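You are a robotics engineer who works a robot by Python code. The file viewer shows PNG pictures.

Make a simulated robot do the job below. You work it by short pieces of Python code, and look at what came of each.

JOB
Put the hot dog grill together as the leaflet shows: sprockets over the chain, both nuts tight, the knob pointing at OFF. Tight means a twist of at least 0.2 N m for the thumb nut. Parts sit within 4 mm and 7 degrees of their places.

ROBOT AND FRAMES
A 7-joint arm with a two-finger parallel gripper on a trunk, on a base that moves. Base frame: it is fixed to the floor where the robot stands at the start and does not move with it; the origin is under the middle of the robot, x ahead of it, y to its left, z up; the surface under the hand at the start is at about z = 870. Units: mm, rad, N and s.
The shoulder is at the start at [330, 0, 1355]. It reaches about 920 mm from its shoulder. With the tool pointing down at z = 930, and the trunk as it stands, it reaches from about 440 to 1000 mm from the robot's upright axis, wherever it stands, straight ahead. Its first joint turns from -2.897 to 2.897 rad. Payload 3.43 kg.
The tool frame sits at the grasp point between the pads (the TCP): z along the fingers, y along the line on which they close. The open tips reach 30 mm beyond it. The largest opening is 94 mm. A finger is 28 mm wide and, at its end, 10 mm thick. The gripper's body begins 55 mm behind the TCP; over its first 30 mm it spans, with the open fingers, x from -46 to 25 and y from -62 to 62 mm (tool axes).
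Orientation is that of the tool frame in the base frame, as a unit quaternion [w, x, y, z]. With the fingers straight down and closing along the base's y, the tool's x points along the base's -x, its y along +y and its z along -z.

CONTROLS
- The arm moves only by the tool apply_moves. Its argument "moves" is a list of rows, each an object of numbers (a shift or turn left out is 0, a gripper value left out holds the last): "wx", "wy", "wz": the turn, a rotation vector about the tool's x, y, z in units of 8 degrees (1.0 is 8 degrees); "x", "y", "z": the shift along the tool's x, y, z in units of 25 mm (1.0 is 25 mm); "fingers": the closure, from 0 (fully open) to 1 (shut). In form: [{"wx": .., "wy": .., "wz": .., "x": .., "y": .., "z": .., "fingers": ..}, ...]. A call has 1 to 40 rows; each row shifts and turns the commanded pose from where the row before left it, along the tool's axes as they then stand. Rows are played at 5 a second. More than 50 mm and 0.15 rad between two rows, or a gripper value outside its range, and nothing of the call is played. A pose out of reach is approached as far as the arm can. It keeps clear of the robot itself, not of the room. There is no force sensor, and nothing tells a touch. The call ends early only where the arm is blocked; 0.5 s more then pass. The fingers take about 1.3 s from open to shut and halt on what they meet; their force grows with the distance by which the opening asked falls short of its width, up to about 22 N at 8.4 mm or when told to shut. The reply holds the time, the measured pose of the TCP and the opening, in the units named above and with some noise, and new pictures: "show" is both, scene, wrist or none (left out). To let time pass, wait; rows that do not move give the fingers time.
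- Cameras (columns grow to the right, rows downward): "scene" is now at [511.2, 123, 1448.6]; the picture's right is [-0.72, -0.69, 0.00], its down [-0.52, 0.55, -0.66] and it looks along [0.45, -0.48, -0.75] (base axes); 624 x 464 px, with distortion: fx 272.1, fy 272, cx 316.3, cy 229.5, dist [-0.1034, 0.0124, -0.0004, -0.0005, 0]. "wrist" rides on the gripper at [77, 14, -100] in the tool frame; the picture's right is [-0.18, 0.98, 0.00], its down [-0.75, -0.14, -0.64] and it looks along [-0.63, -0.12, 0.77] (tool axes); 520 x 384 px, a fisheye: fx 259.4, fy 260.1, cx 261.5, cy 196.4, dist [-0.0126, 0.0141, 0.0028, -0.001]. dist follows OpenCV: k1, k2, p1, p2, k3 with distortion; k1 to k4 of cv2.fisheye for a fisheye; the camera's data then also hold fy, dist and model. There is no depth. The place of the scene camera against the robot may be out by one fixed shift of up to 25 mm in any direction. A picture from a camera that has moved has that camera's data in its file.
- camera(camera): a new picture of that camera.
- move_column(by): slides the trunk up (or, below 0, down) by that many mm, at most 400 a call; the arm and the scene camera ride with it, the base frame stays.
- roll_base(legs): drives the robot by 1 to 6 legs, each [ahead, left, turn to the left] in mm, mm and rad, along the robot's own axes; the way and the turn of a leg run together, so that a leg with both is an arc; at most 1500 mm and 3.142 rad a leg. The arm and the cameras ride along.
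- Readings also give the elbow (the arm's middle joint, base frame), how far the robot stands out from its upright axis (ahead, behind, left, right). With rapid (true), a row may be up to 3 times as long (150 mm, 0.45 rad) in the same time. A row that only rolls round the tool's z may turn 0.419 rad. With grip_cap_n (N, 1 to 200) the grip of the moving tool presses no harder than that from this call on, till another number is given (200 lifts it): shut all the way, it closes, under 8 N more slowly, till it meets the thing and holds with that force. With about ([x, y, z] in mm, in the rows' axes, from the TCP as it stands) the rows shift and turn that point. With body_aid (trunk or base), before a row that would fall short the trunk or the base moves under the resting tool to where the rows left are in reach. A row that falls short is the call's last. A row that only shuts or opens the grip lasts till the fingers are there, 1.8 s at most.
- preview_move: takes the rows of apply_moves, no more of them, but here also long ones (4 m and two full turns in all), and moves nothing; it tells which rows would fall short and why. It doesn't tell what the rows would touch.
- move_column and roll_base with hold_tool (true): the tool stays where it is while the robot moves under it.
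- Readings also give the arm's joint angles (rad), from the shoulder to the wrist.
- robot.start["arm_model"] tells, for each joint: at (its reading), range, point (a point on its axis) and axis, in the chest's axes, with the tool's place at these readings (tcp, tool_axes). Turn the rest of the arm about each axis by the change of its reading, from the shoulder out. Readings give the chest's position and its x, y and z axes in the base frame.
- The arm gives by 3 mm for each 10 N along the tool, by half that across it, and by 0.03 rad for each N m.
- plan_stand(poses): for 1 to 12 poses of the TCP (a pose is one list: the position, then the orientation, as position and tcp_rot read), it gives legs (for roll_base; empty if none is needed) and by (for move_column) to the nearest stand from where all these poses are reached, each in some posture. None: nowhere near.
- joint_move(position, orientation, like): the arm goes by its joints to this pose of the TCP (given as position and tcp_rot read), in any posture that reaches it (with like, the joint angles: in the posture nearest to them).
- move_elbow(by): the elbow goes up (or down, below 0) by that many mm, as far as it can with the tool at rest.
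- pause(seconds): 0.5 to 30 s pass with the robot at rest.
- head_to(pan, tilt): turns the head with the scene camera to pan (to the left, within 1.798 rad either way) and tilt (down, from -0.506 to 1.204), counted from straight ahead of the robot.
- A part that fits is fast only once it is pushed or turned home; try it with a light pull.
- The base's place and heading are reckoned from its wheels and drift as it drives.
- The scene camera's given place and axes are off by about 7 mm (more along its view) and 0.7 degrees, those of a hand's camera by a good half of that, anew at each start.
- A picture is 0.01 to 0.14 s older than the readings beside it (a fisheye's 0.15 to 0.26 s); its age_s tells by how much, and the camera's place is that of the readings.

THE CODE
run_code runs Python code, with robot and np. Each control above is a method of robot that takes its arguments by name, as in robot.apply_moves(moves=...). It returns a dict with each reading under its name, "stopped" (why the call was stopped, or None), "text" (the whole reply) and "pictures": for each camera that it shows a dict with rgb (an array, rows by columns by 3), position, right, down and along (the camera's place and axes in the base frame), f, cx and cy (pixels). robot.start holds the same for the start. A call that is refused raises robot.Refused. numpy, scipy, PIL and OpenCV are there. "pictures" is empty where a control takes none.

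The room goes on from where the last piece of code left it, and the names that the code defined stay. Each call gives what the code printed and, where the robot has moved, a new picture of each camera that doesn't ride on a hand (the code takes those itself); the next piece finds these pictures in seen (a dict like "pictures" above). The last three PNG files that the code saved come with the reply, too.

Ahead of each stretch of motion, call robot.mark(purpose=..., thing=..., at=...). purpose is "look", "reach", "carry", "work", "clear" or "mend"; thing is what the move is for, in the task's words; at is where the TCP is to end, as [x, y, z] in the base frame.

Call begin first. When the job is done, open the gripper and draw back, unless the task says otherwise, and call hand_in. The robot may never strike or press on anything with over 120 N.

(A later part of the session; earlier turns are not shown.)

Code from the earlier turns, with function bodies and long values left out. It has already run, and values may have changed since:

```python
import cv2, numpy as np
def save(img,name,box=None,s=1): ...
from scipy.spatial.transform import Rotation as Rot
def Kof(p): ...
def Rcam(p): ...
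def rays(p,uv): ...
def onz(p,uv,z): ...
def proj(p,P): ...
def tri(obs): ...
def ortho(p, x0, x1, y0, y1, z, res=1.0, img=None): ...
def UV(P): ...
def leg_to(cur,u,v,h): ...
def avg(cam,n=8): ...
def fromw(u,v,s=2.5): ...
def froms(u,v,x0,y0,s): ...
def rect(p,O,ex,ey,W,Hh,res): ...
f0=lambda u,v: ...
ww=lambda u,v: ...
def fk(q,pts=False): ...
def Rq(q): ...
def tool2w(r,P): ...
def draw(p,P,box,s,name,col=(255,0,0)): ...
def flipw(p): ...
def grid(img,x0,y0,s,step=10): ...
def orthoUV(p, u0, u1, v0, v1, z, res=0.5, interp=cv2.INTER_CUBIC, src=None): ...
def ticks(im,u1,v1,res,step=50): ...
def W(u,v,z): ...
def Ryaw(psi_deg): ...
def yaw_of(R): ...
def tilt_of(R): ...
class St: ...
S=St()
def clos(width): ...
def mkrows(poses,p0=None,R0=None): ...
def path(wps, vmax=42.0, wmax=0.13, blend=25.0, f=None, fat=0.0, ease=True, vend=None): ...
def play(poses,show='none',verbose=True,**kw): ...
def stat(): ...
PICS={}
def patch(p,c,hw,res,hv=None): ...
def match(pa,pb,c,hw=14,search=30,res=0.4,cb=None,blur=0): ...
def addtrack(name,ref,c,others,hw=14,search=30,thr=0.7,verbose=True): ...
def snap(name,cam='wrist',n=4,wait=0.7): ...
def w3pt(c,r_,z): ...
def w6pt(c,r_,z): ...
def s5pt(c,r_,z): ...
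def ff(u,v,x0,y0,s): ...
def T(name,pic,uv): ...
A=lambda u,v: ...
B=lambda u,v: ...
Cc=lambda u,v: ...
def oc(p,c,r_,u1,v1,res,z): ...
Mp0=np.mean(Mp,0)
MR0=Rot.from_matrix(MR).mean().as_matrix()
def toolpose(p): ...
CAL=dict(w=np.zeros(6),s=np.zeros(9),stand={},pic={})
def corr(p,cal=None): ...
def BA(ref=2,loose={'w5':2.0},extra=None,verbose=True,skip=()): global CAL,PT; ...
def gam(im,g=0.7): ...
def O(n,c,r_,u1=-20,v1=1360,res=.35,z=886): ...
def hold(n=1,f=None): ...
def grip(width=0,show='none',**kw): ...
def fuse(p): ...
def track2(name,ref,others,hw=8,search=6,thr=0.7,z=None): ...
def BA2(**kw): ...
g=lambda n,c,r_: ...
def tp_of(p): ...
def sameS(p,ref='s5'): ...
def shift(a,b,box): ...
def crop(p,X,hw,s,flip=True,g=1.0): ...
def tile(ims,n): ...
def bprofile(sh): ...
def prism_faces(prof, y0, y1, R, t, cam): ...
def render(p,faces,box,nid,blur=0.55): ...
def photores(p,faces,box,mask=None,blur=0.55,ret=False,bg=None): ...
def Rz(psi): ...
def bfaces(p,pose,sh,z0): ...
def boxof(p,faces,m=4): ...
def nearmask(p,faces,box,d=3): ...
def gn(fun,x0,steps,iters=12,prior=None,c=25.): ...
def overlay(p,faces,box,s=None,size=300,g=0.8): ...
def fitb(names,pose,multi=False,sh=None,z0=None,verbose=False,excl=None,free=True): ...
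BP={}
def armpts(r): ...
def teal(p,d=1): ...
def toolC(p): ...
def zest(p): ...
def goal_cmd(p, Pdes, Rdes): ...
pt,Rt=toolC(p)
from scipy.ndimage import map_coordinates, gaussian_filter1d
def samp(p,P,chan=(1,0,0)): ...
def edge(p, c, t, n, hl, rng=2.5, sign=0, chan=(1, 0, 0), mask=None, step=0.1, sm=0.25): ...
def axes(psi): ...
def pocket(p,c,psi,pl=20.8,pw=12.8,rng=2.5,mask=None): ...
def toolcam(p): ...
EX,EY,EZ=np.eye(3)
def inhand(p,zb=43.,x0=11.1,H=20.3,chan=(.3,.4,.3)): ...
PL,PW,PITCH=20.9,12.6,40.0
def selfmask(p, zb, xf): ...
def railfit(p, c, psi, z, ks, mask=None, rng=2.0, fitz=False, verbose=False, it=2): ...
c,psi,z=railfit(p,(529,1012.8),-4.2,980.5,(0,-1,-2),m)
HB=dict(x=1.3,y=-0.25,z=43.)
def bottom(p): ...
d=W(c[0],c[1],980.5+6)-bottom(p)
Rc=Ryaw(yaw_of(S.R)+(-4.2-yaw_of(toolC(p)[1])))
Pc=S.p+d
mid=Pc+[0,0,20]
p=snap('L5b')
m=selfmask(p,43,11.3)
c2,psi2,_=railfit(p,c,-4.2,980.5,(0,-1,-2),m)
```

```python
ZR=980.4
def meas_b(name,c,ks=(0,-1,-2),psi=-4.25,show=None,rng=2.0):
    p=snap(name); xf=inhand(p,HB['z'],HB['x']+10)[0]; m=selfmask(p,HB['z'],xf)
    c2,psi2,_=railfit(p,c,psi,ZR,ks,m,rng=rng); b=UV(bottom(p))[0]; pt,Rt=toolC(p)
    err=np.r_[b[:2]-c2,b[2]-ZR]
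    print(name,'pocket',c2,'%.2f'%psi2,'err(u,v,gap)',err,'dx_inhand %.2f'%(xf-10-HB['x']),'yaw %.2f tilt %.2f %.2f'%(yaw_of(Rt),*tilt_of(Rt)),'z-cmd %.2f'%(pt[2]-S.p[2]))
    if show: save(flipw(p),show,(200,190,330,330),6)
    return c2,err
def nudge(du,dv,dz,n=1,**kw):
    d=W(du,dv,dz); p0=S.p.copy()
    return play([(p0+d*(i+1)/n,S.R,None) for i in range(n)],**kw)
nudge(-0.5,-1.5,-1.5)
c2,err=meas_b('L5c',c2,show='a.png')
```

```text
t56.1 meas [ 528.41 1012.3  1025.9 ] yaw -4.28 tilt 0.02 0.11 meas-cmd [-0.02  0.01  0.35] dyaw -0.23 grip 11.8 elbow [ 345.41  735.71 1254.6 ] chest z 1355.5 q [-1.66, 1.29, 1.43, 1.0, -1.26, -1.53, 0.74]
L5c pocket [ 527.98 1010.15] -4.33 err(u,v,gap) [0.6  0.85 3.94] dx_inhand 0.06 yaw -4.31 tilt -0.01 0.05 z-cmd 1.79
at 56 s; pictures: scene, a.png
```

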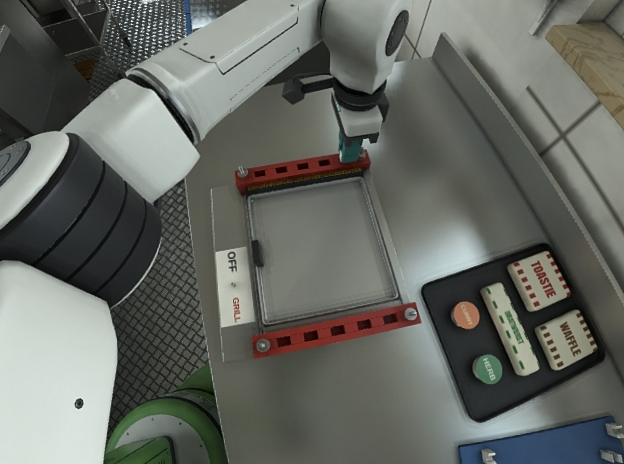

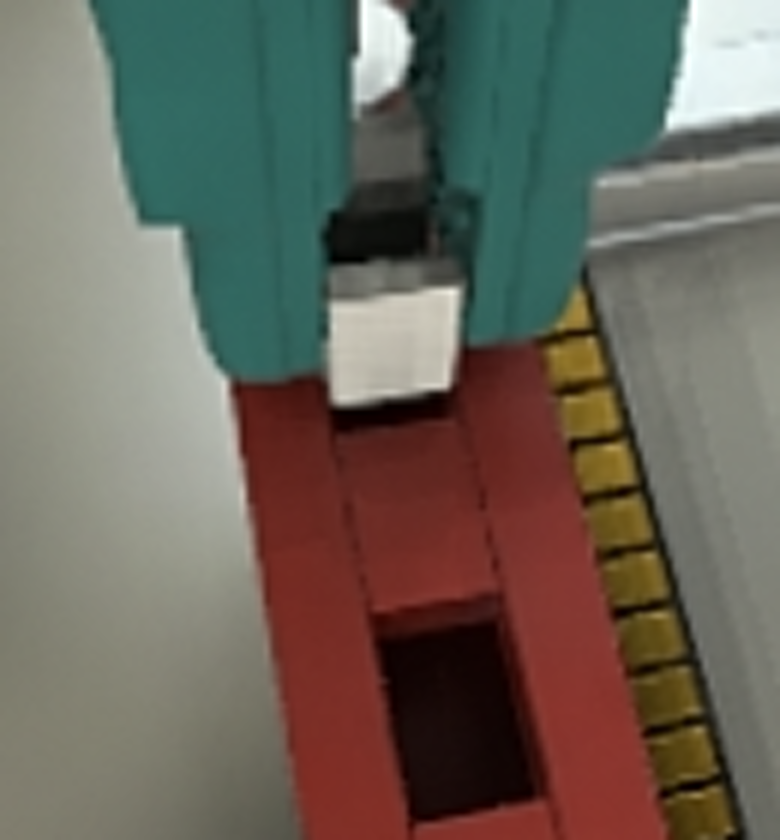

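```python
def edge(p,c,t,n,hl,rng=2.5,sign=0,chan=(1,0,0),mask=None,step=0.1,sm=0.25,mrng=None):
    a=np.linspace(-hl,hl,max(5,int(hl*4))); b=np.arange(-rng-1,rng+1+1e-6,step)
    P=c+a[:,None,None]*t+b[None,:,None]*n
    I,ok,uv=samp(p,P.reshape(-1,3),chan); I=I.reshape(len(a),len(b)); ok=ok.reshape(I.shape)
    if mask is not None:
        mk=mask[np.clip(uv[:,1].round().astype(int),0,mask.shape[0]-1),np.clip(uv[:,0].round().astype(int),0,mask.shape[1]-1)].reshape(I.shape)
        ok&=~(mk&(np.abs(b)<=(rng if mrng is None else mrng))[None])
    ok=ok.all(1)
    if ok.sum()<4: return None,0
    g=gaussian_filter1d(I[ok].mean(0),sm/step,order=1)/step; g=np.abs(g) if sign==0 else g*sign
    sel=np.abs(b)<=rng+1e-6; i=np.argmax(np.where(sel,g,-1e9))
    if not(sel[i-1] and sel[i+1]): return None,0
    d=0.5*(g[i-1]-g[i+1])/(g[i-1]-2*g[i]+g[i+1])
    return b[i]+d*step,g[i]
RW=31.7
def railfit(p,c,psi,z,ks,mask=None,rngs=(2.5,1.0,0.7),zsig=1.0,verbose=False,psig=0.3):
    pc=corr(p); c=np.array(c,float); z00=z; psi00=psi
    for it,rng in enumerate(rngs):
        a,b=axes(psi); rows=[];rhs=[];lab=[]; cam=np.array(pc['position'])
        for k in ks:
            C_=W(c[0],c[1],z)+a*k*PITCH
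            for nme,Pp,t,n_,hl,sg in (('near',C_-a*PL/2,b,a,4,-1),('far',C_+a*PL/2,b,a,4,1),('right',C_-b*PW/2,a,b,6,-1),('left',C_+b*PW/2,a,b,6,1)):
                if nme=='far' and it==0 and (cam-Pp)@a<-12: continue
                o,s=edge(pc,Pp,t,n_,hl,rng,sg,mask=mask)
                if o is None or s<8: continue
                sl=(Pp-cam)@n_/(cam[2]-z)
                rows.append([n_@a,n_@b,(k*PITCH*np.pi/180 if n_ is b else 0),sl]); rhs.append(o); lab.append((k,nme))
        sg_=0.12
        A_=np.array(rows+[[0,0,sg_/psig,0],[0,0,0,sg_/zsig],[1e-3,0,0,0],[0,1e-3,0,0]]); y=np.array(rhs+[(psi00-psi)*sg_/psig,(z00-z)*sg_/zsig,0,0]); w_=np.ones(len(y))
        for j in range(5):
            x=np.linalg.lstsq(A_*w_[:,None],y*w_,rcond=None)[0]; e=y-A_@x; w_=1/np.sqrt(1+(e/0.25)**2)
        c=UV(W(c[0],c[1],z)+a*x[0]+b*x[1])[0][:2]; psi+=x[2]; z+=x[3]
    if verbose: print([(l[0],l[1],round(float(v),2)) for l,v in zip(lab,e)])
    return c,psi,z
def selfmask(p,zb,xf):
    m=teal(p,1).astype(np.uint8); q=toolcam(p)
    pts=np.array([[x,y,z] for x in (xf+.5,xf-20) for y in (-6.6,6.3) for z in (zb,zb-21)])
    hull=cv2.convexHull(np.round(proj(q,pts)*16).astype(np.int32)); cv2.fillConvexPoly(m,hull,1,8,4)
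    return m>0
def eval_b(p,c,ks=(0,-1,-2),psi=-4.25,verbose=True,zr=None):
    xf=inhand(p,HB['z'],HB['x']+10)[0]; m=selfmask(p,HB['z'],xf)
    c2,psi2,z2=railfit(p,c,psi,ZR if zr is None else zr,ks,m,verbose=verbose); b=UV(bottom(p))[0]; pt,Rt=toolC(p)
    err=np.r_[b[:2]-c2,b[2]-z2]
    print(p['name'],'pocket',c2,'psi %.2f z %.2f'%(psi2,z2),'err(u,v,gap)',err,'dx_inhand %.2f'%(xf-10-HB['x']),'yaw %.2f tilt %.2f %.2f'%(yaw_of(Rt),*tilt_of(Rt)))
    return c2,err,yaw_of(Rt)-psi2
for n in ('L5a','L5b','L5c'): eval_b(PICS[n],(529,1012))
```

```text
[(0, 'near', -0.03), (0, 'far', -0.01), (0, 'right', 0.1), (0, 'left', -0.21), (-1, 'near', 0.01), (-1, 'far', 0.08), (-1, 'right', 0.28), (-1, 'left', -0.04), (-2, 'far', -0.04), (-2, 'right', -0.16), (-2, 'left', 0.07)]
L5a pocket [ 529.15 1013.41] psi -4.20 z 980.21 err(u,v,gap) [-2.9  -4.87 51.24] dx_inhand 0.03 yaw -4.25 tilt 0.08 0.23
[(0, 'near', -0.14), (-1, 'near', 0.13), (-1, 'far', -0.01), (-1, 'right', -0.15), (-1, 'left', 0.13), (-2, 'far', 0.01), (-2, 'right', -0.1), (-2, 'left', 0.11)]
L5b pocket [ 529.21 1011.87] psi -4.28 z 978.64 err(u,v,gap) [0.68 1.46 5.48] dx_inhand 0.05 yaw -4.29 tilt 0.10 0.06
[(0, 'near', -0.08), (-1, 'near', 0.09), (-1, 'far', 0.02), (-1, 'right', -0.19), (-1, 'left', 0.15), (-2, 'far', -0.02), (-2, 'right', -0.14), (-2, 'left', 0.17)]
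L5c pocket [ 528.06 1010.09] psi -4.29 z 980.75 err(u,v,gap) [0.52 0.91 3.59] dx_inhand 0.06 yaw -4.31 tilt -0.01 0.05
at 56 s; pictures: none, as the robot has not moved
```

```python
def meas_b(name,c,ks=(0,-1,-2),psi=-4.25,show=None,verbose=False):
    p=snap(name); out=eval_b(p,c,ks,psi,verbose)
    if show: save(flipw(p),show,(200,190,330,330),6)
    return out
nudge(-0.5,-0.9,-2.4)
c2,err,dy=meas_b('L5d',(528.5,1011),show='a.png',verbose=True)
```

```text
t56.6 meas [ 528.86 1011.86 1023.1 ] yaw -4.28 tilt -0.07 0.25 meas-cmd [ 0.93  0.47 -0.05] dyaw -0.23 grip 11.8 elbow [ 349.89  735.32 1252.7 ] chest z 1355.6 q [-1.66, 1.28, 1.44, 1.01, -1.25, -1.52, 0.74]
[(-1, 'near', 0.07), (-1, 'far', -0.13), (-1, 'right', -0.09), (-1, 'left', 0.1), (-2, 'far', 0.04), (-2, 'right', -0.08), (-2, 'left', 0.07)]
L5d pocket [ 529.04 1011.76] psi -4.23 z 979.87 err(u,v,gap) [-0.18 -0.41  0.46] dx_inhand -0.05 yaw -4.25 tilt 0.14 0.23
at 57 s; pictures: scene, a.png
```

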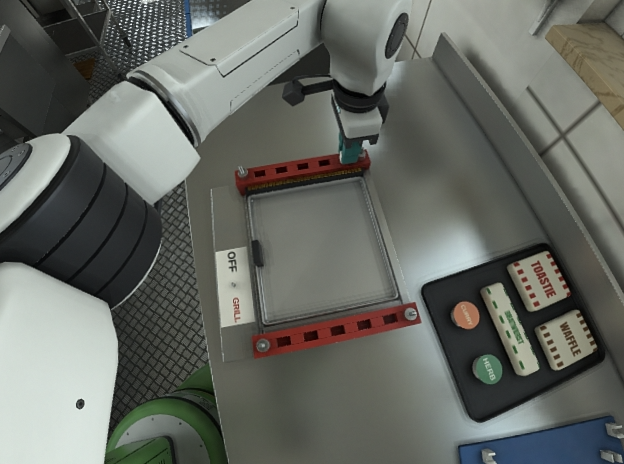

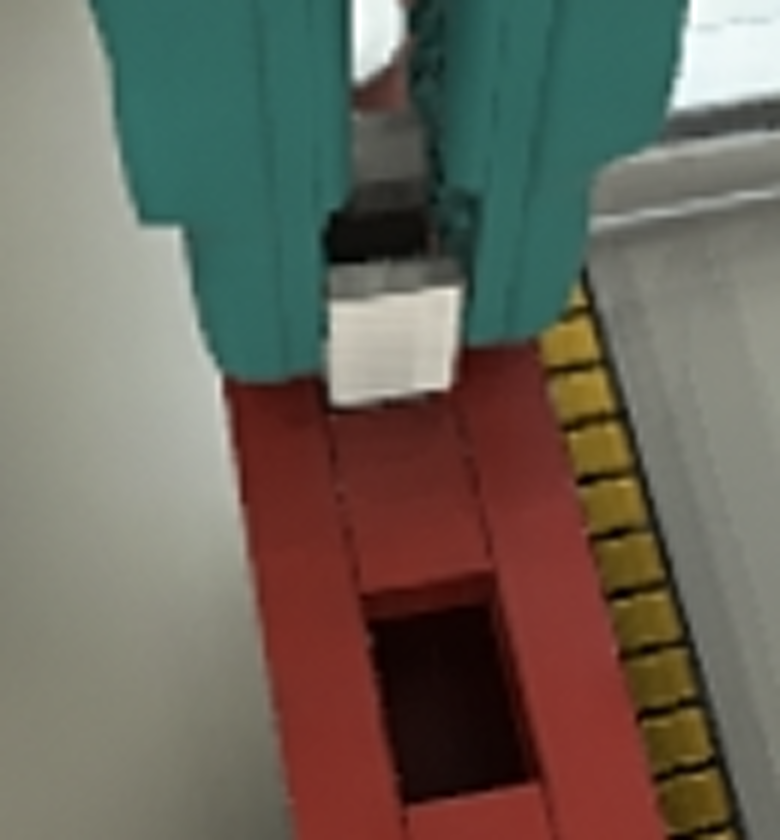

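```python
robot.mark(purpose='work',thing='bearing 1',at=list(S.p+[0,0,-9]))
play([(S.p+W(0.15,0.35,-0.5),S.R,None),(S.p+W(0.15,0.35,-3.2),S.R,None)])
c2,err,dy=meas_b('L5e',(528.8,1011.5),show='a.png',verbose=True)
print(inhand(PICS['L5e']))
```

```text
t57.5 meas [ 528.56 1011.01 1019.1 ] yaw -4.28 tilt 0.06 0.34 meas-cmd [ 0.48 -0.74 -0.85] dyaw -0.23 grip 11.8 elbow [ 346.34  736.71 1252.5 ] chest z 1355.5 q [-1.66, 1.28, 1.44, 1.0, -1.25, -1.52, 0.75]
[(-1, 'near', 0.1), (-1, 'far', -0.13), (-1, 'right', -0.15), (-1, 'left', 0.19), (-2, 'far', 0.02), (-2, 'right', -0.11), (-2, 'left', 0.09)]
L5e pocket [ 528.48 1010.55] psi -4.19 z 980.45 err(u,v,gap) [-0.2  -0.38 -4.24] dx_inhand -1.35 yaw -4.21 tilt -0.05 0.17
(np.float64(9.94864237457514), (np.float64(1.8261591859161905), np.float32(59.498795)), (np.float64(-0.4645462334156014), np.float32(118.79772)), (np.float64(-0.8276774410158376), np.float32(125.468765)))
at 57 s; pictures: scene, a.png
```

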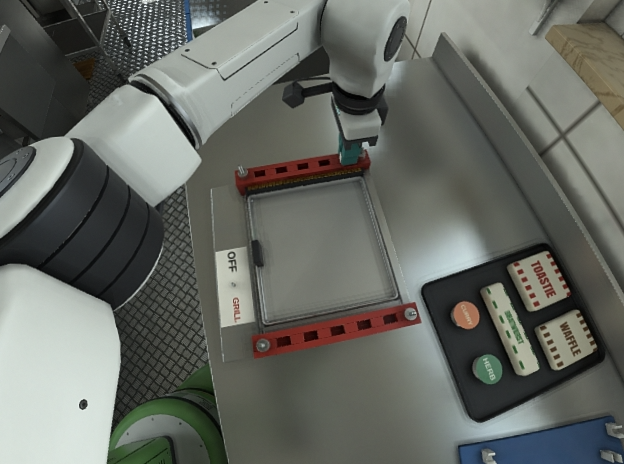

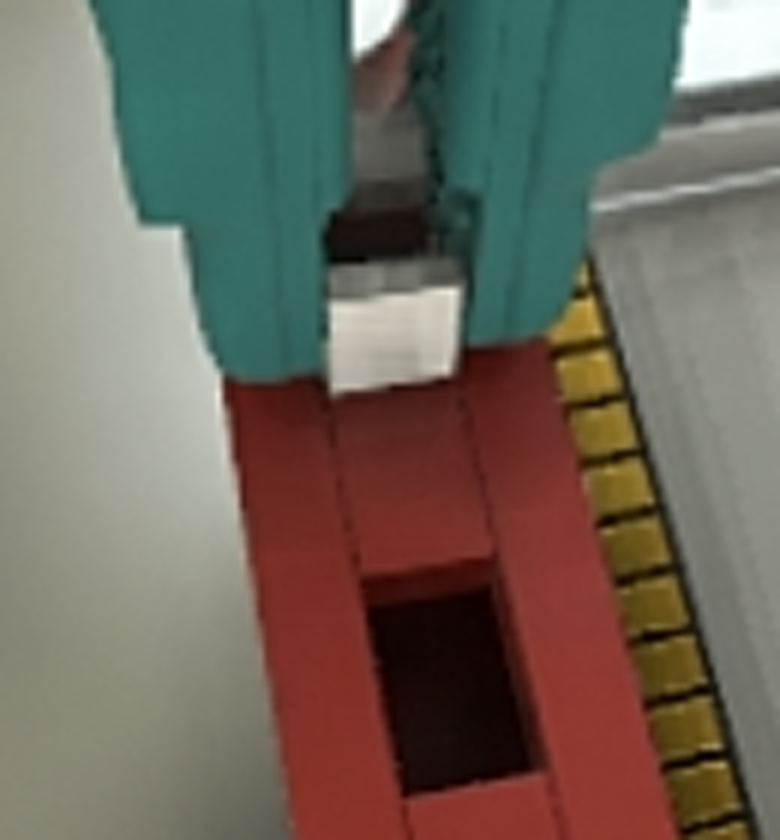

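```python
def topedge(p):
    q=toolcam(p); return edge(q,np.array([HB['x']+10,0,HB['z']-21]),EY,EZ,3.5,4,1,(0,.5,.5))[0]
nudge(0,0,-6,2)
c2,err,dy=meas_b('L5f',(528.8,1011.5),show='a.png'); print(topedge(PICS['L5d']),topedge(PICS['L5e']),topedge(PICS['L5f']))
nudge(0,0,-5,2)
c2,err,dy=meas_b('L5g',(528.8,1011.5),show='b.png'); print(topedge(PICS['L5g']))
```

```text
t58.0 meas [ 528.07 1010.24 1014.7 ] yaw -4.28 tilt 0.18 0.32 meas-cmd [-0.01 -1.5   0.75] dyaw -0.23 grip 11.8 elbow [ 347.22  733.94 1254.4 ] chest z 1357.0 q [-1.66, 1.28, 1.47, 1.0, -1.27, -1.49, 0.74]
L5f pocket [ 529.12 1011.08] psi -4.24 z 979.54 err(u,v,gap) [-0.17 -0.28 -7.78] dx_inhand -2.90 yaw -4.21 tilt 0.30 0.30
0.05253860577939129 0.020430190488678335 -0.0027045363094835295
t58.7 meas [ 528.25 1010.38 1014.6 ] yaw -4.28 tilt -0.07 0.25 meas-cmd [ 0.17 -1.37  5.65] dyaw -0.23 grip 11.8 elbow [ 348.11  737.85 1252.1 ] chest z 1356.5 q [-1.66, 1.28, 1.46, 0.99, -1.27, -1.5, 0.75]
Traceback (most recent call last):
  File "code46", line 7, in <module>
    c2,err,dy=meas_b('L5g',(528.8,1011.5),show='b.png'); print(topedge(PICS['L5g']))
              ~~~~~~^^^^^^^^^^^^^^^^^^^^^^^^^^^^^^^^^^^
  File "code44", line 3, in meas_b
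    p=snap(name); out=eval_b(p,c,ks,psi,verbose)
                      ~~~~~~^^^^^^^^^^^^^^^^^^^^
  File "code43", line 42, in eval_b
    xf=inhand(p,HB['z'],HB['x']+10)[0]; m=selfmask(p,HB['z'],xf)
       ~~~~~~^^^^^^^^^^^^^^^^^^^^^^
  File "code40", line 33, in inhand
    b=edge(q,np.array([x0,0,zb]),EY,EX,3.5,3,-1,gch); xf=x0+b[0]
                                                         ~~^~~~~
TypeError: unsupported operand type(s) for +: 'float' and 'NoneType'
at 59 s; pictures: scene, a.png
```

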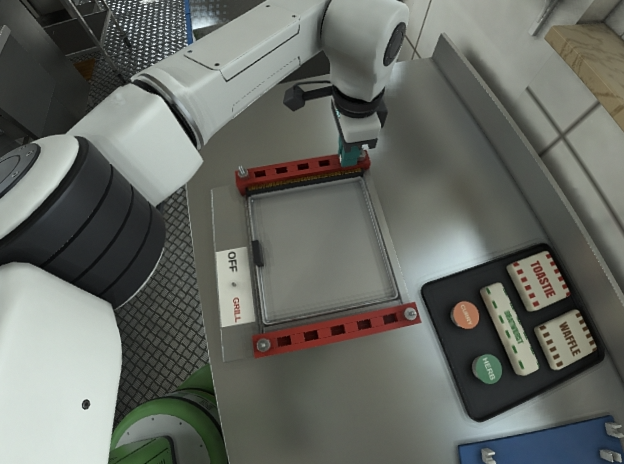

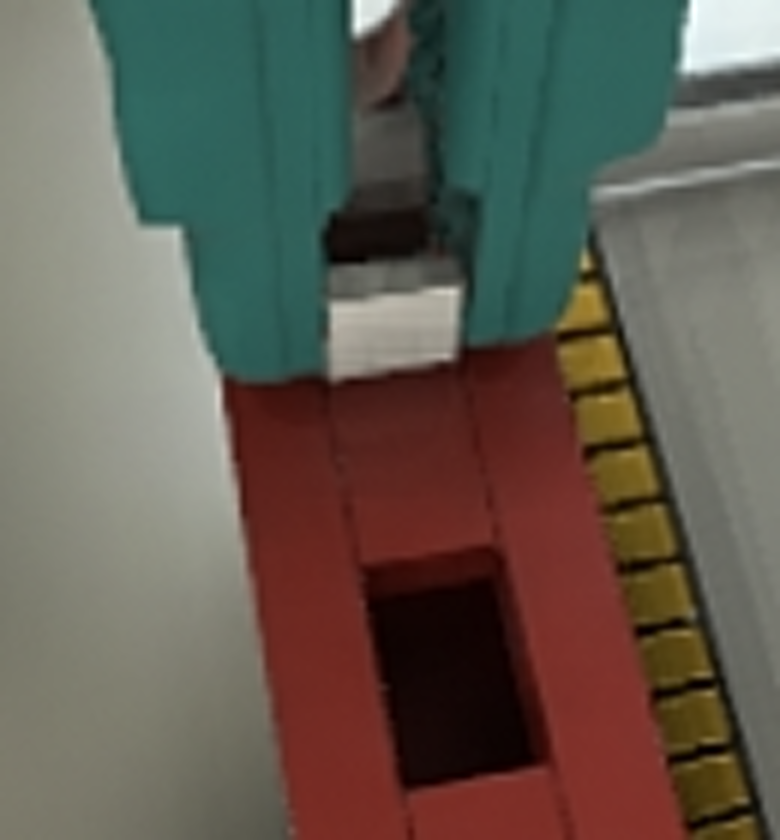

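```python
def eval_b(p,c,ks=(0,-1,-2),psi=-4.25,verbose=False,zr=None):
    q=toolcam(p); e=edge(q,np.array([HB['x']+10,0,HB['z']]),EY,EX,3.5,5,-1,(0,.5,.5))[0]
    m=selfmask(p,HB['z'],HB['x']+10)
    c2,psi2,z2=railfit(p,c,psi,ZR if zr is None else zr,ks,m,verbose=verbose); b=UV(bottom(p))[0]; pt,Rt=toolC(p)
    err=np.r_[b[:2]-c2,b[2]-z2]; te=topedge(p)
    print(p['name'],'pocket',c2,'psi %.2f z %.2f'%(psi2,z2),'err(u,v,gap)',err,'lowedge',None if e is None else round(e,2),'topedge',None if te is None else round(te,2),'yaw %.2f tilt %.2f %.2f'%(yaw_of(Rt),*tilt_of(Rt)))
    return c2,err,yaw_of(Rt)-psi2
eval_b(PICS['L5g'],(528.8,1011.3))
pc=corr(PICS['L5g']); c2,_,z2=railfit(PICS['L5g'],(528.8,1011.3),-4.25,ZR,(-1,-2),None); a,b=axes(-4.25)
o,s=edge(pc,W(*c2,z2-8)+a*(-40+PL/2),b,EZ,3,3,1); print('pocket depth',8-o,s)
nudge(0,0,8.0,3)
c2,err,dy=meas_b('L5h',(528.8,1011.5),show='b.png')
```

```text
L5g pocket [ 529.1  1011.98] psi -4.29 z 981.43 err(u,v,gap) [-0.18 -0.37 -8.89] lowedge -3.95 topedge 0.02 yaw -4.26 tilt 0.06 0.21
pocket depth 9.781923656538126 12.901055
t59.5 meas [ 527.52 1011.84 1017.4 ] yaw -4.28 tilt 0.18 0.32 meas-cmd [-0.56  0.1   0.45] dyaw -0.23 grip 11.8 elbow [ 346.26  735.63 1255.4 ] chest z 1356.1 q [-1.66, 1.28, 1.46, 1.0, -1.27, -1.5, 0.74]
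L5h pocket [ 529.07 1011.16] psi -4.25 z 981.65 err(u,v,gap) [ 0.1  -0.3  -8.78] lowedge -3.84 topedge 0.03 yaw -4.21 tilt 0.24 0.21
at 60 s; pictures: scene, b.png
```

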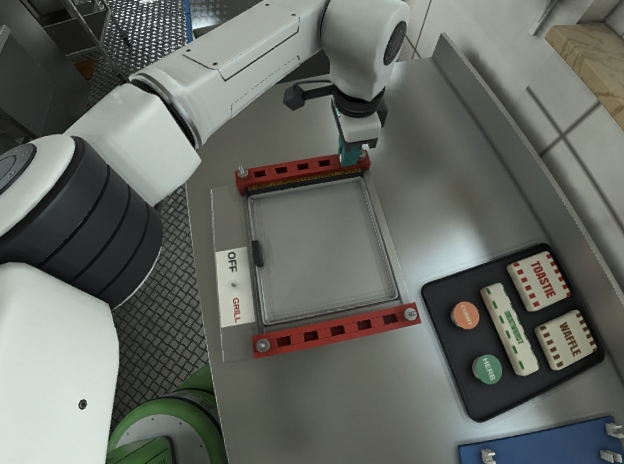

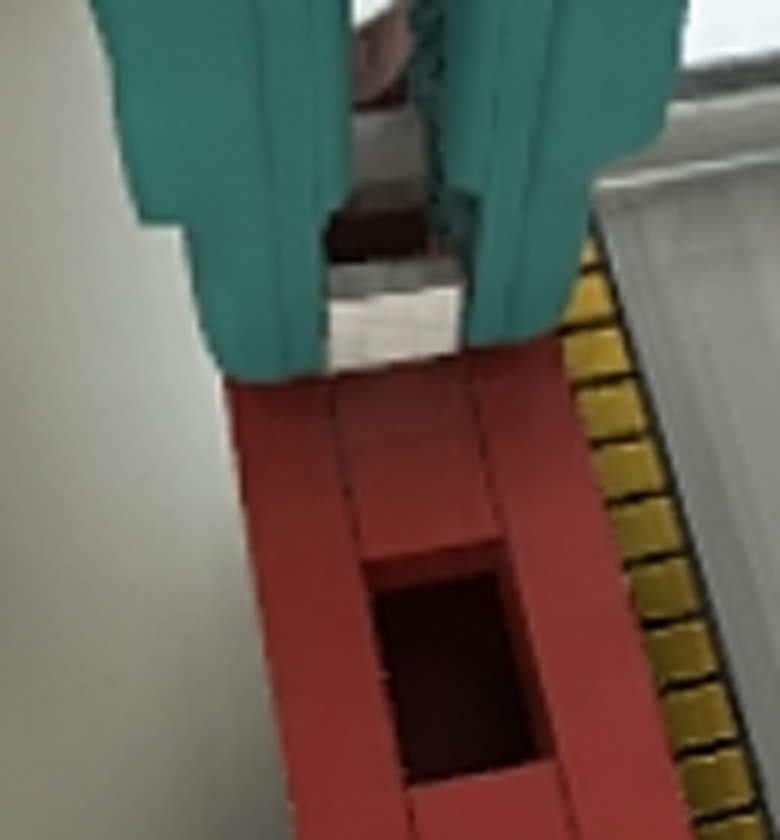

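```python
def release(width=20,dz=-2.3,thing='bearing'):
    robot.mark(purpose='clear',thing=thing,at=list(S.p+[0,0,60]))
    P=S.p+[0,0,dz]
    return [(P,S.R,clos(width)),(P,S.R,clos(width)),(P,S.R,clos(width))]
def chain(first,*a,**kw):
    p0,R0=S.p,S.R; S.p,S.R=first[-1][0],first[-1][1]
    try: rest=path(*a,**kw)
    finally: S.p,S.R=p0,R0
    return first+rest
BP[1]=np.array([-28.4,1098,77.1])
play(release(thing='bearing 1'),verbose=False); print(S.r['grip_width'])
robot.mark(purpose='reach',thing='bearing 2',at=list(W(*BP[1][:2],919)))
c=UV(S.p)[0]
play(path([(W(c[0],c[1],1075),S.R),(W(130,1075,1078),Ryaw(-80)),(W(-20,1096,1000),Ryaw(-102.9)),(W(*BP[1][:2],945),Ryaw(-102.9))],blend=35,vend=10))
p=snap('b1h'); save(flipw(p),'a.png',None,2)
# refine the block's shape with the close views
views=[corr(PICS[n]) for n in ('b0h','b0g','b1h')]; poses=[[-32.8,1068.3,82.2,877],[-33.5,1067.4,82.2,877],[-28.4,1098,77.1,877]]
SH=np.array([20,12,21,7,4.35,3.3,13.6])
for p,x in zip(views,poses):
    x=np.array(x,float)
    for rep in range(2):
        b=boxof(p,bfaces(p,x,SH,x[3]),5); m=nearmask(p,bfaces(p,x,SH,x[3]),b,3)&~teal(p)[b[1]:b[3],b[0]:b[2]]
        x,e=gn(lambda x:photores(p,bfaces(p,x,SH,x[3]),b,m),x,[.2,.2,1,.5])
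    print(p['name'],x,e,'tool z',toolC(p)[0][2],p['r']['position'][2])
```

```text
20.6
t64.7 meas [ -28.98 1095.98  947.2 ] yaw -102.97 tilt 0.05 -0.25 meas-cmd [-0.58 -2.02  2.2 ] dyaw -0.07 grip 20.6 elbow [ 255.02  928.51 1183.3 ] chest z 1355.2 q [-1.04, 1.12, 1.8, 1.91, -1.07, -1.53, 0.86]
b0h [ -34.61 1067.66   82.49  873.16] 8.511304710065383 tool z 942.1648716064974 945.3
b0g [ -33.67 1067.35   82.14  876.82] 8.53953024858453 tool z 917.4969766737513 920.6
b1h [ -31.65 1097.94   76.6   872.54] 7.6442172830551085 tool z 942.8508480401911 947.2
at 65 s; pictures: scene, a.png
```

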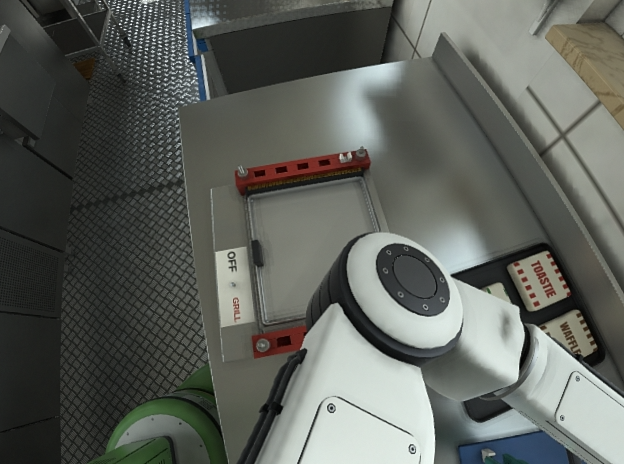

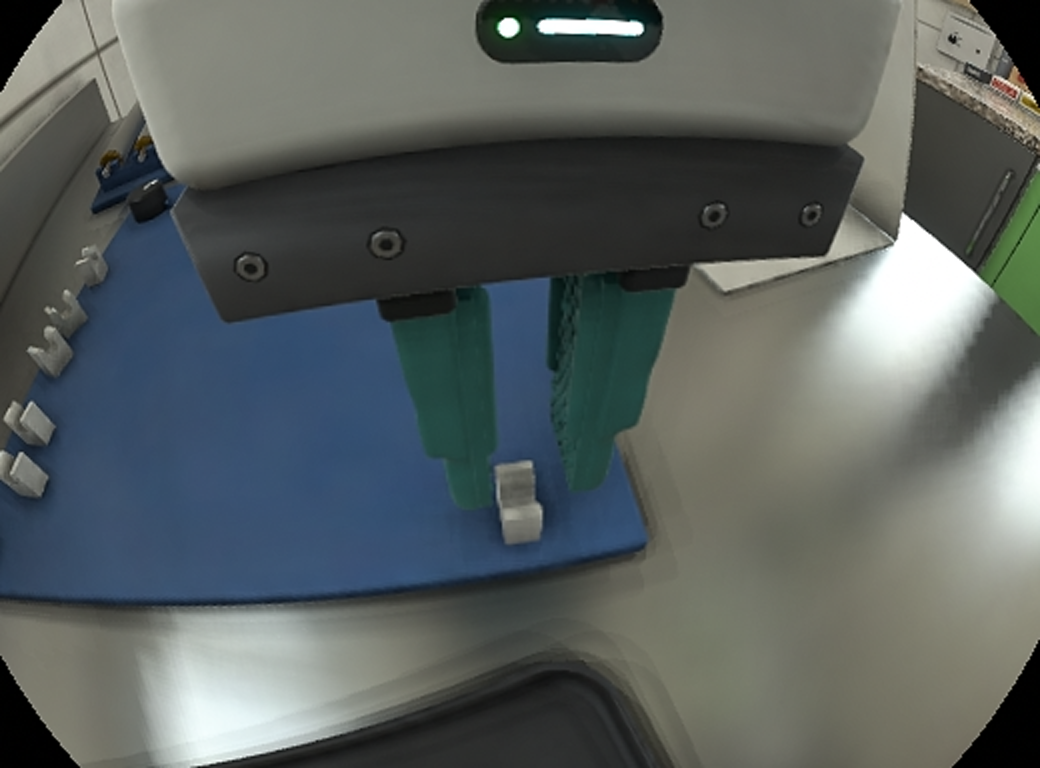

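```python
ZM=876.8; np.set_printoptions(precision=2)
def wrap180(a,ref): return (a-ref+90)%180-90+ref
def pick_b(k,hname,lean=None):
    p=PICS[hname]; x,e,im=fitb([hname],BP[k],excl=teal); pt,Rt=toolC(p)
    print('fit',x,'was',BP[k],'rms %.1f'%e); save(cv2.resize(im[0],None,fx=3,fy=3),'fit.png')
    if np.hypot(*(x[:2]-BP[k][:2]))>6 or abs(wrap180(x[2],BP[k][2])-BP[k][2])>10: raise RuntimeError('fit off')
    psi=wrap180(x[2],yaw_of(Rt)); Rc=Rot.from_euler('z',np.radians(psi-yaw_of(Rt))).as_matrix()@S.R
    ptz=pt.copy(); ptz[2]=zest(p)
    Pc=S.p+(W(x[0],x[1],ZM)-Rc[:,2]*42.2-ptz); mid=Pc-Rc[:,2]*15
    play(path([(mid,Rc),(Pc,Rc)],vmax=10,blend=0,vend=4)+[],verbose=False)
    grip(0)
    p=snap('b%dc'%k,wait=0.4); pt,Rt=toolC(p)
    HB['z']=float((zest(p)-ZM)/-Rt[2,2]); e=edge(toolcam(p),np.array([10,0,HB['z']]),EY,EX,3.5,4,-1,(1,0,0)); HB['x']=e[0]; HB['y']=-0.25
    print('in hand',HB,'z pic/read/cmd',pt[2],p['r']['position'][2],S.p[2],'top',topedge(p))
    if not 11<S.r['grip_width']<12.6: raise RuntimeError('grip width')
    return p
POCK={'L5':np.array([529.0,1011.4])}
a_,b_=axes(-4.25)
for i in range(1,5): POCK['L%d'%i]=UV(W(*POCK['L5'],0)-a_*40*(5-i))[0][:2]
OFFS={'L':np.array([0.2,-0.3,0.4])}
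def carry_b(name,gap=8.,via=None):
    c=UV(S.p)[0]; tg=POCK[name]; R=Ryaw(-4.05); Pt=W(tg[0],tg[1],ZR+gap)-R@np.array([HB['x'],HB['y'],HB['z']])-W(*OFFS[name[0]]); t=UV(Pt)[0]
    y0=yaw_of(S.R); lerp=lambda f: Ryaw(y0+(-4.05-y0)*f)
    d=t[:2]-c[:2]; L=np.linalg.norm(d); e=d/L
    wps=[(W(c[0],c[1],975),S.R),(W(*(c[:2]+e*min(150,L*.35)),1085),lerp(min(150/L,.35))),(W(*(t[:2]-e*25),1088),lerp(1)),(W(t[0],t[1],t[2]+28),R),(Pt,R)]
    play(path(wps,blend=24,vend=6))
p=pick_b(1,'b1h'); save(flipw(p),'a.png',(170,130,350,290),4)
robot.mark(purpose='carry',thing='bearing 2',at=list(W(*POCK['L4'],1015)))
carry_b('L4')
c2,err,dy=meas_b('L4a',POCK['L4'],show='b.png',verbose=True)
```

```text
fit [ -29.65 1098.91   75.92] was [ -28.4 1098.    77.1] rms 10.9
t66.9 meas [ -28.87 1098.04  917.3 ] yaw -104.10 tilt 0.00 0.00 meas-cmd [-0.52 -1.15 -0.24] dyaw -0.09 grip 11.4 elbow [ 249.03  925.08 1171.1 ] chest z 1355.2 q [-1.04, 1.08, 1.84, 1.86, -1.02, -1.48, 0.91]
in hand {'x': np.float64(-1.0832874797284742), 'y': -0.25, 'z': 40.08701432373537} z pic/read/cmd 916.473949916011 917.3 917.5356951199017 top 0.4766112864017291
t72.0 meas [ 532.75  972.42 1029.3 ] yaw -4.06 tilt -0.18 -0.32 meas-cmd [0.66 1.67 1.21] dyaw -0.01 grip 11.3 elbow [ 349.49  699.18 1258.3 ] chest z 1354.2 q [-1.76, 1.3, 1.46, 1.08, -1.28, -1.54, 0.75]
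[(0, 'near', -0.02), (-1, 'near', 0.06), (-1, 'far', -0.04), (-1, 'right', -0.14), (-1, 'left', 0.13), (-2, 'far', 0.0), (-2, 'right', -0.12), (-2, 'left', 0.14)]
L4a pocket [531.98 971.28] psi -4.28 z 980.86 err(u,v,gap) [1.22 1.57 8.72] lowedge 0.15 topedge 0.55 yaw -4.06 tilt -0.00 -0.24
at 72 s; pictures: scene, fit.png, a.png, b.png
```

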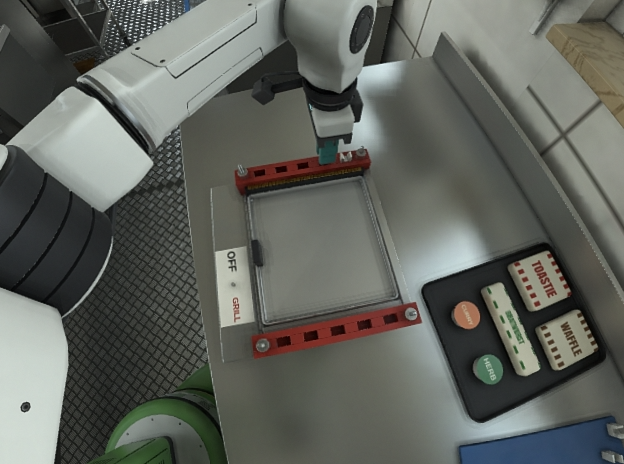

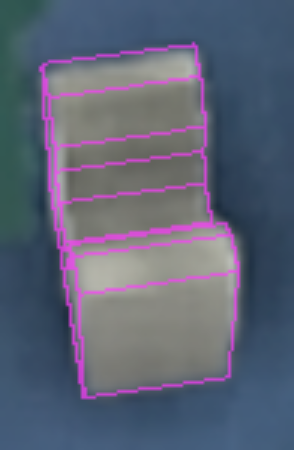

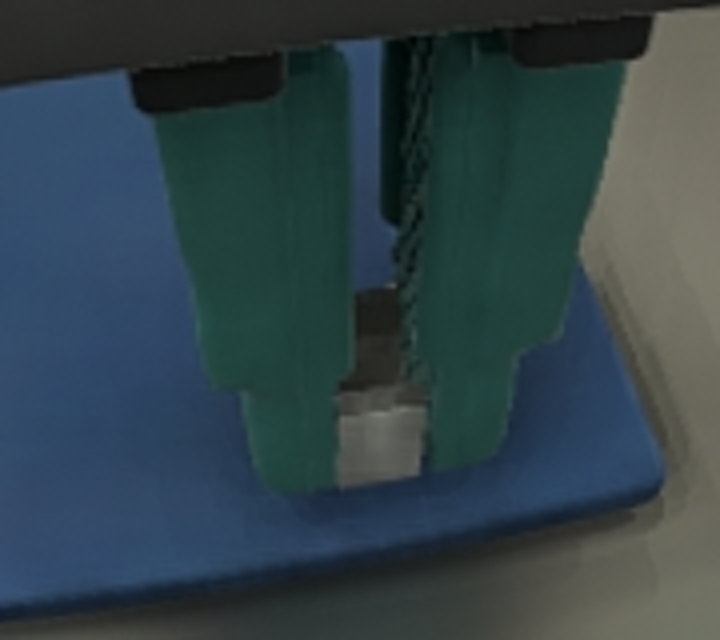

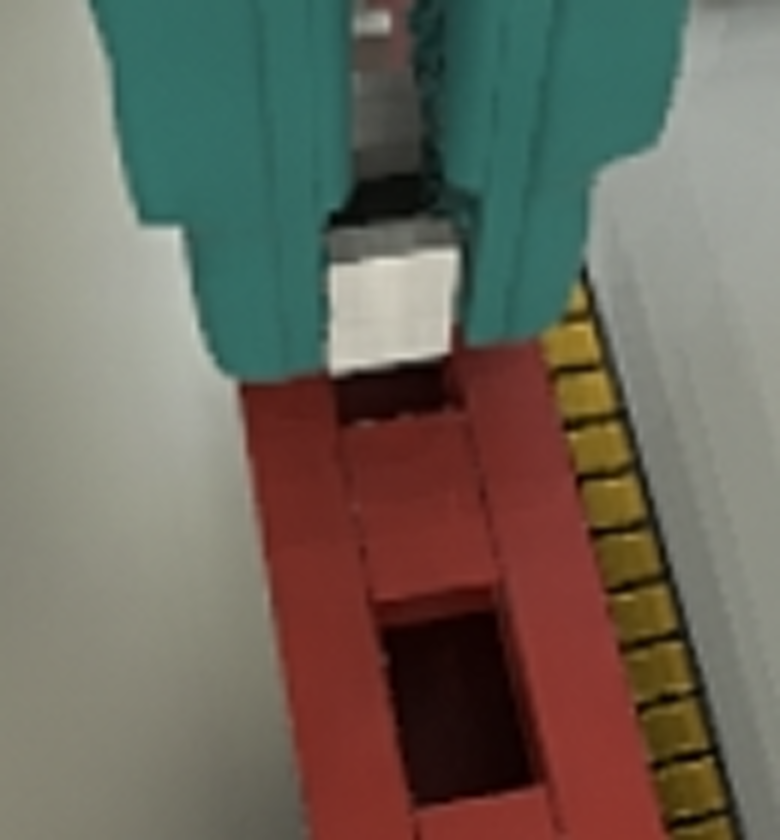

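```python
AIM=np.array([-0.1,-0.25])
def to_mouth(name,c2,err,dy,ks,gap=1.2,psi=-4.25):
    for i in range(3):
        d=np.r_[AIM-err[:2],gap-err[2]] if i==0 else np.r_[AIM-err[:2],min(0,gap-0.3-err[2])]
        R=Rot.from_euler('z',np.radians(-dy if abs(dy)>0.25 else 0)).as_matrix()@S.R; P=S.p.copy()
        play(([(P+W(d[0],d[1],d[2]*0.55),R,None)] if d[2]<-3 else [])+[(P+W(*d),R,None)],verbose=False)
        c2,err,dy=meas_b(name+'m%d'%i,c2,ks,psi,show='a.png')
        if np.abs(err[:2]-AIM).max()<0.75: break
    return c2,err,dy
def start_in(name,c2,err,ks,psi=-4.25):
    d=AIM-err[:2]; P=S.p.copy(); g=max(err[2],0)
    play([(P+W(d[0],d[1],-g*0.4),S.R,None),(P+W(d[0],d[1],-g-0.8),S.R,None),(P+W(d[0],d[1],-g-3.0),S.R,None)],verbose=False)
    S.zmouth=P[2]-err[2]
    return meas_b(name+'i',c2,ks,psi,show='b.png')
c2,err,dy=to_mouth('L4',c2,err,dy,(0,-1,-2))
c2,err,dy=start_in('L4',c2,err,(0,-1,-2))
```

```text
L4m0 pocket [530.72 970.89] psi -4.33 z 981.78 err(u,v,gap) [-0.29 -0.6   1.89] lowedge 0.11 topedge 0.56 yaw -4.06 tilt -0.05 -0.17
L4i pocket [530.14 971.99] psi -4.27 z 981.97 err(u,v,gap) [-0.21  0.07 -3.75] lowedge -0.96 topedge 0.48 yaw -4.11 tilt 0.07 -0.04
at 74 s; pictures: scene, a.png, b.png
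```

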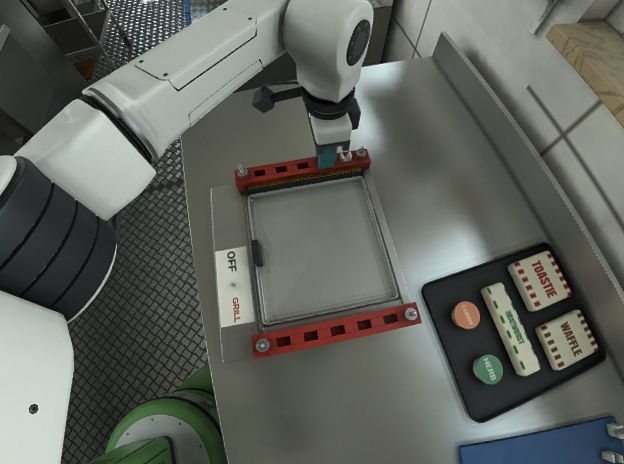

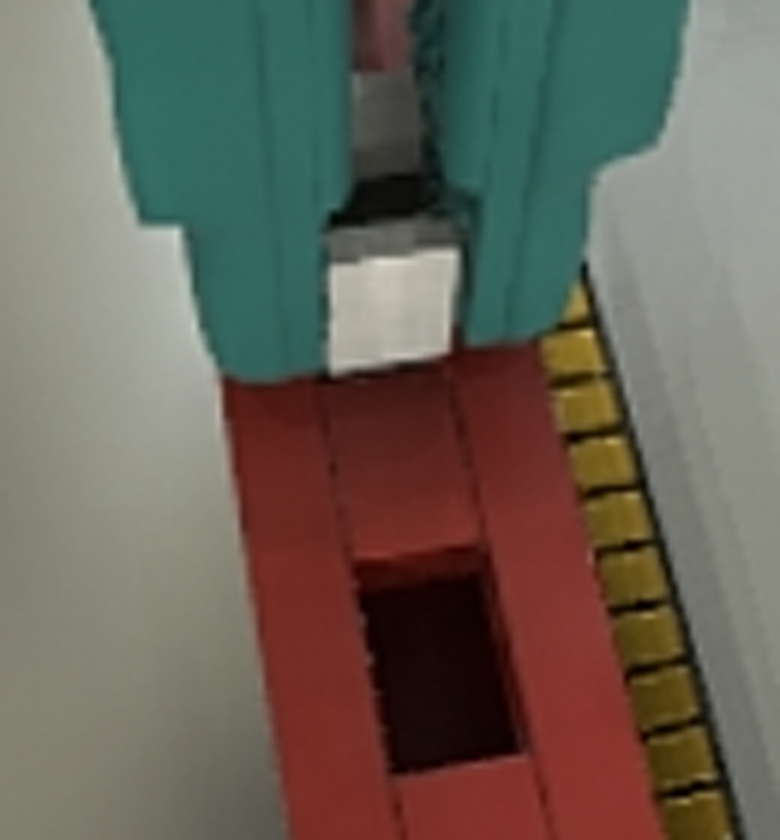

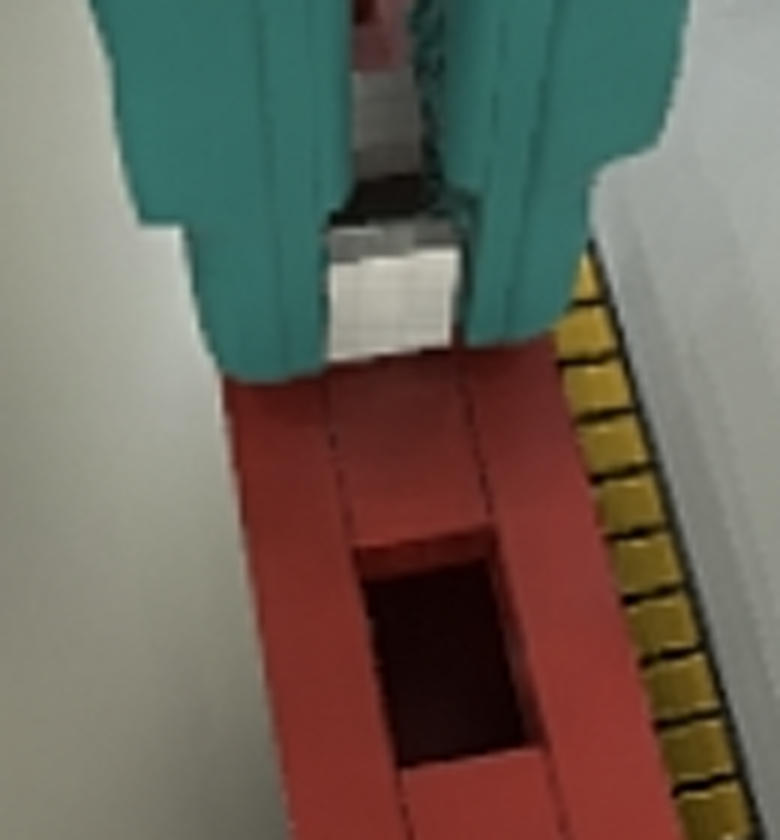

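```python
def vis_h(p):
    # height of the bearing's front face that shows above the rail
    q=toolcam(p); te=topedge(p)
    e=edge(q,np.array([HB['x']+10,0,HB['z']-8]),EY,EZ,3.5,6,-1,(0,.5,.5))[0]
    return None if (e is None or te is None) else (HB['z']-8+e)-(HB['z']-21+te)
def press_pull(name,c2,err,ks,thing,psi=-4.25):
    robot.mark(purpose='work',thing=thing,at=list(S.p+[0,0,-5]))
    P=S.p.copy(); zm=S.zmouth
    at=lambda dz:(np.r_[P[:2],zm+dz],S.R,None)
    play([at(-7),at(-11),at(-14.5),at(-14.5)],verbose=False)
    c2,e1,dy=meas_b(name+'p',c2,ks,psi)
    play([at(-10),at(-6.5)],verbose=False)
    c2,e2,dy=meas_b(name+'q',c2,ks,psi,show='b.png')
    h1,h2=vis_h(PICS[name+'p']),vis_h(PICS[name+'q']); print('showing',h1,h2)
    return h1,h2
press_pull('L4',c2,err,(0,-1,-2),'bearing 2')
z_=dict(HB); HB.update(x=1.3,z=43.); print('first',vis_h(PICS['L5f']),vis_h(PICS['L5g']),vis_h(PICS['L5h'])); HB.update(z_)
```

```text
L4p pocket [530.87 972.16] psi -4.28 z 981.45 err(u,v,gap) [-0.19  0.05 -6.93] lowedge -2.37 topedge 0.49 yaw -4.15 tilt -0.00 -0.05
L4q pocket [532.12 972.27] psi -4.29 z 980.81 err(u,v,gap) [-0.18  0.1  -6.9 ] lowedge -2.38 topedge 0.48 yaw -4.15 tilt 0.14 0.19
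showing 15.874740298464879 15.865778756514175
first 15.02709919749758 12.771862017177039 13.063550314772865
at 76 s; pictures: scene, b.png
```

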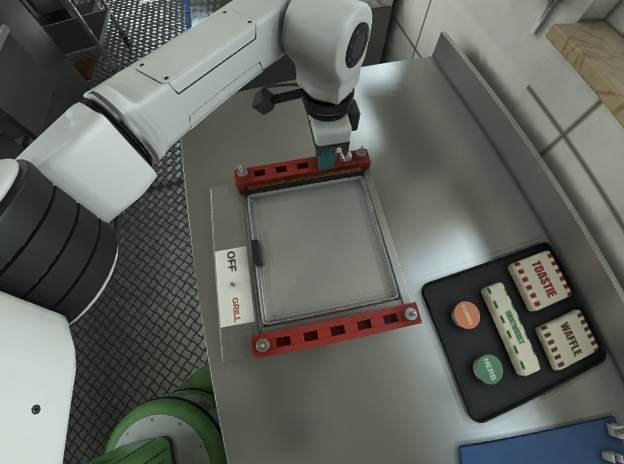

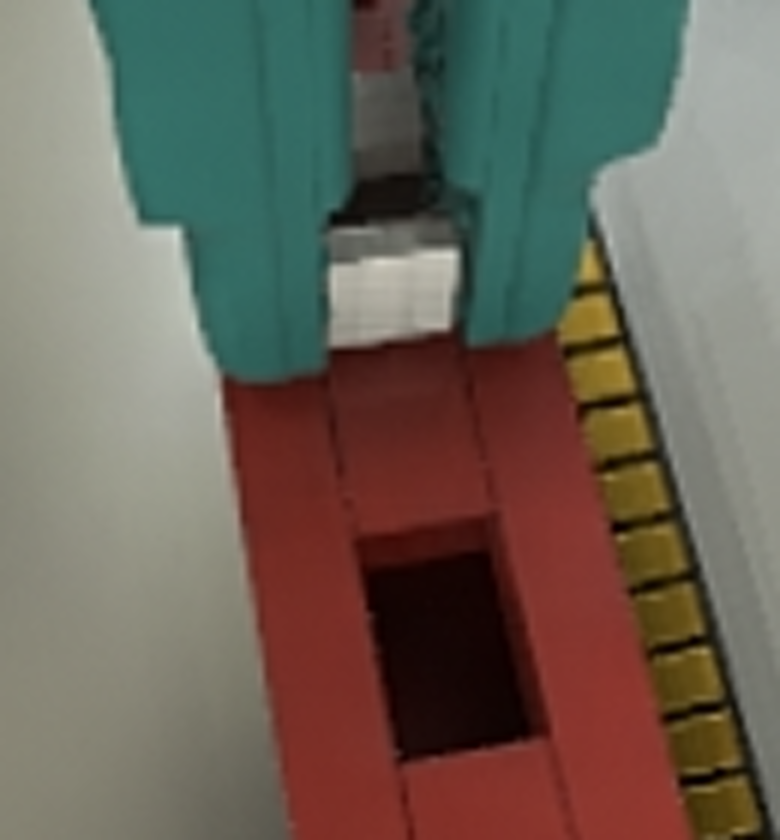

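```python
P=S.p.copy(); at=lambda dz:(np.r_[P[:2],S.zmouth+dz],S.R,None)
play([at(-11),at(-15),at(-18),at(-18)])
c2,e1,dy=meas_b('L4p2',c2,(0,-1,-2),show='a.png'); print(vis_h(PICS['L4p2']))
```

```text
t76.4 meas [ 530.9   969.98 1014.4 ] yaw -4.28 tilt 0.00 0.00 meas-cmd [-0.06  0.7  13.72] dyaw -0.23 grip 11.3 elbow [ 344.05  698.26 1248.6 ] chest z 1353.3 q [-1.76, 1.27, 1.46, 1.08, -1.25, -1.52, 0.77]
L4p2 pocket [532.82 971.51] psi -4.30 z 981.26 err(u,v,gap) [-0.23  0.07 -6.94] lowedge -2.44 topedge 0.55 yaw -4.21 tilt 0.06 0.11
15.661643552966403
at 76 s; pictures: scene, a.png
```

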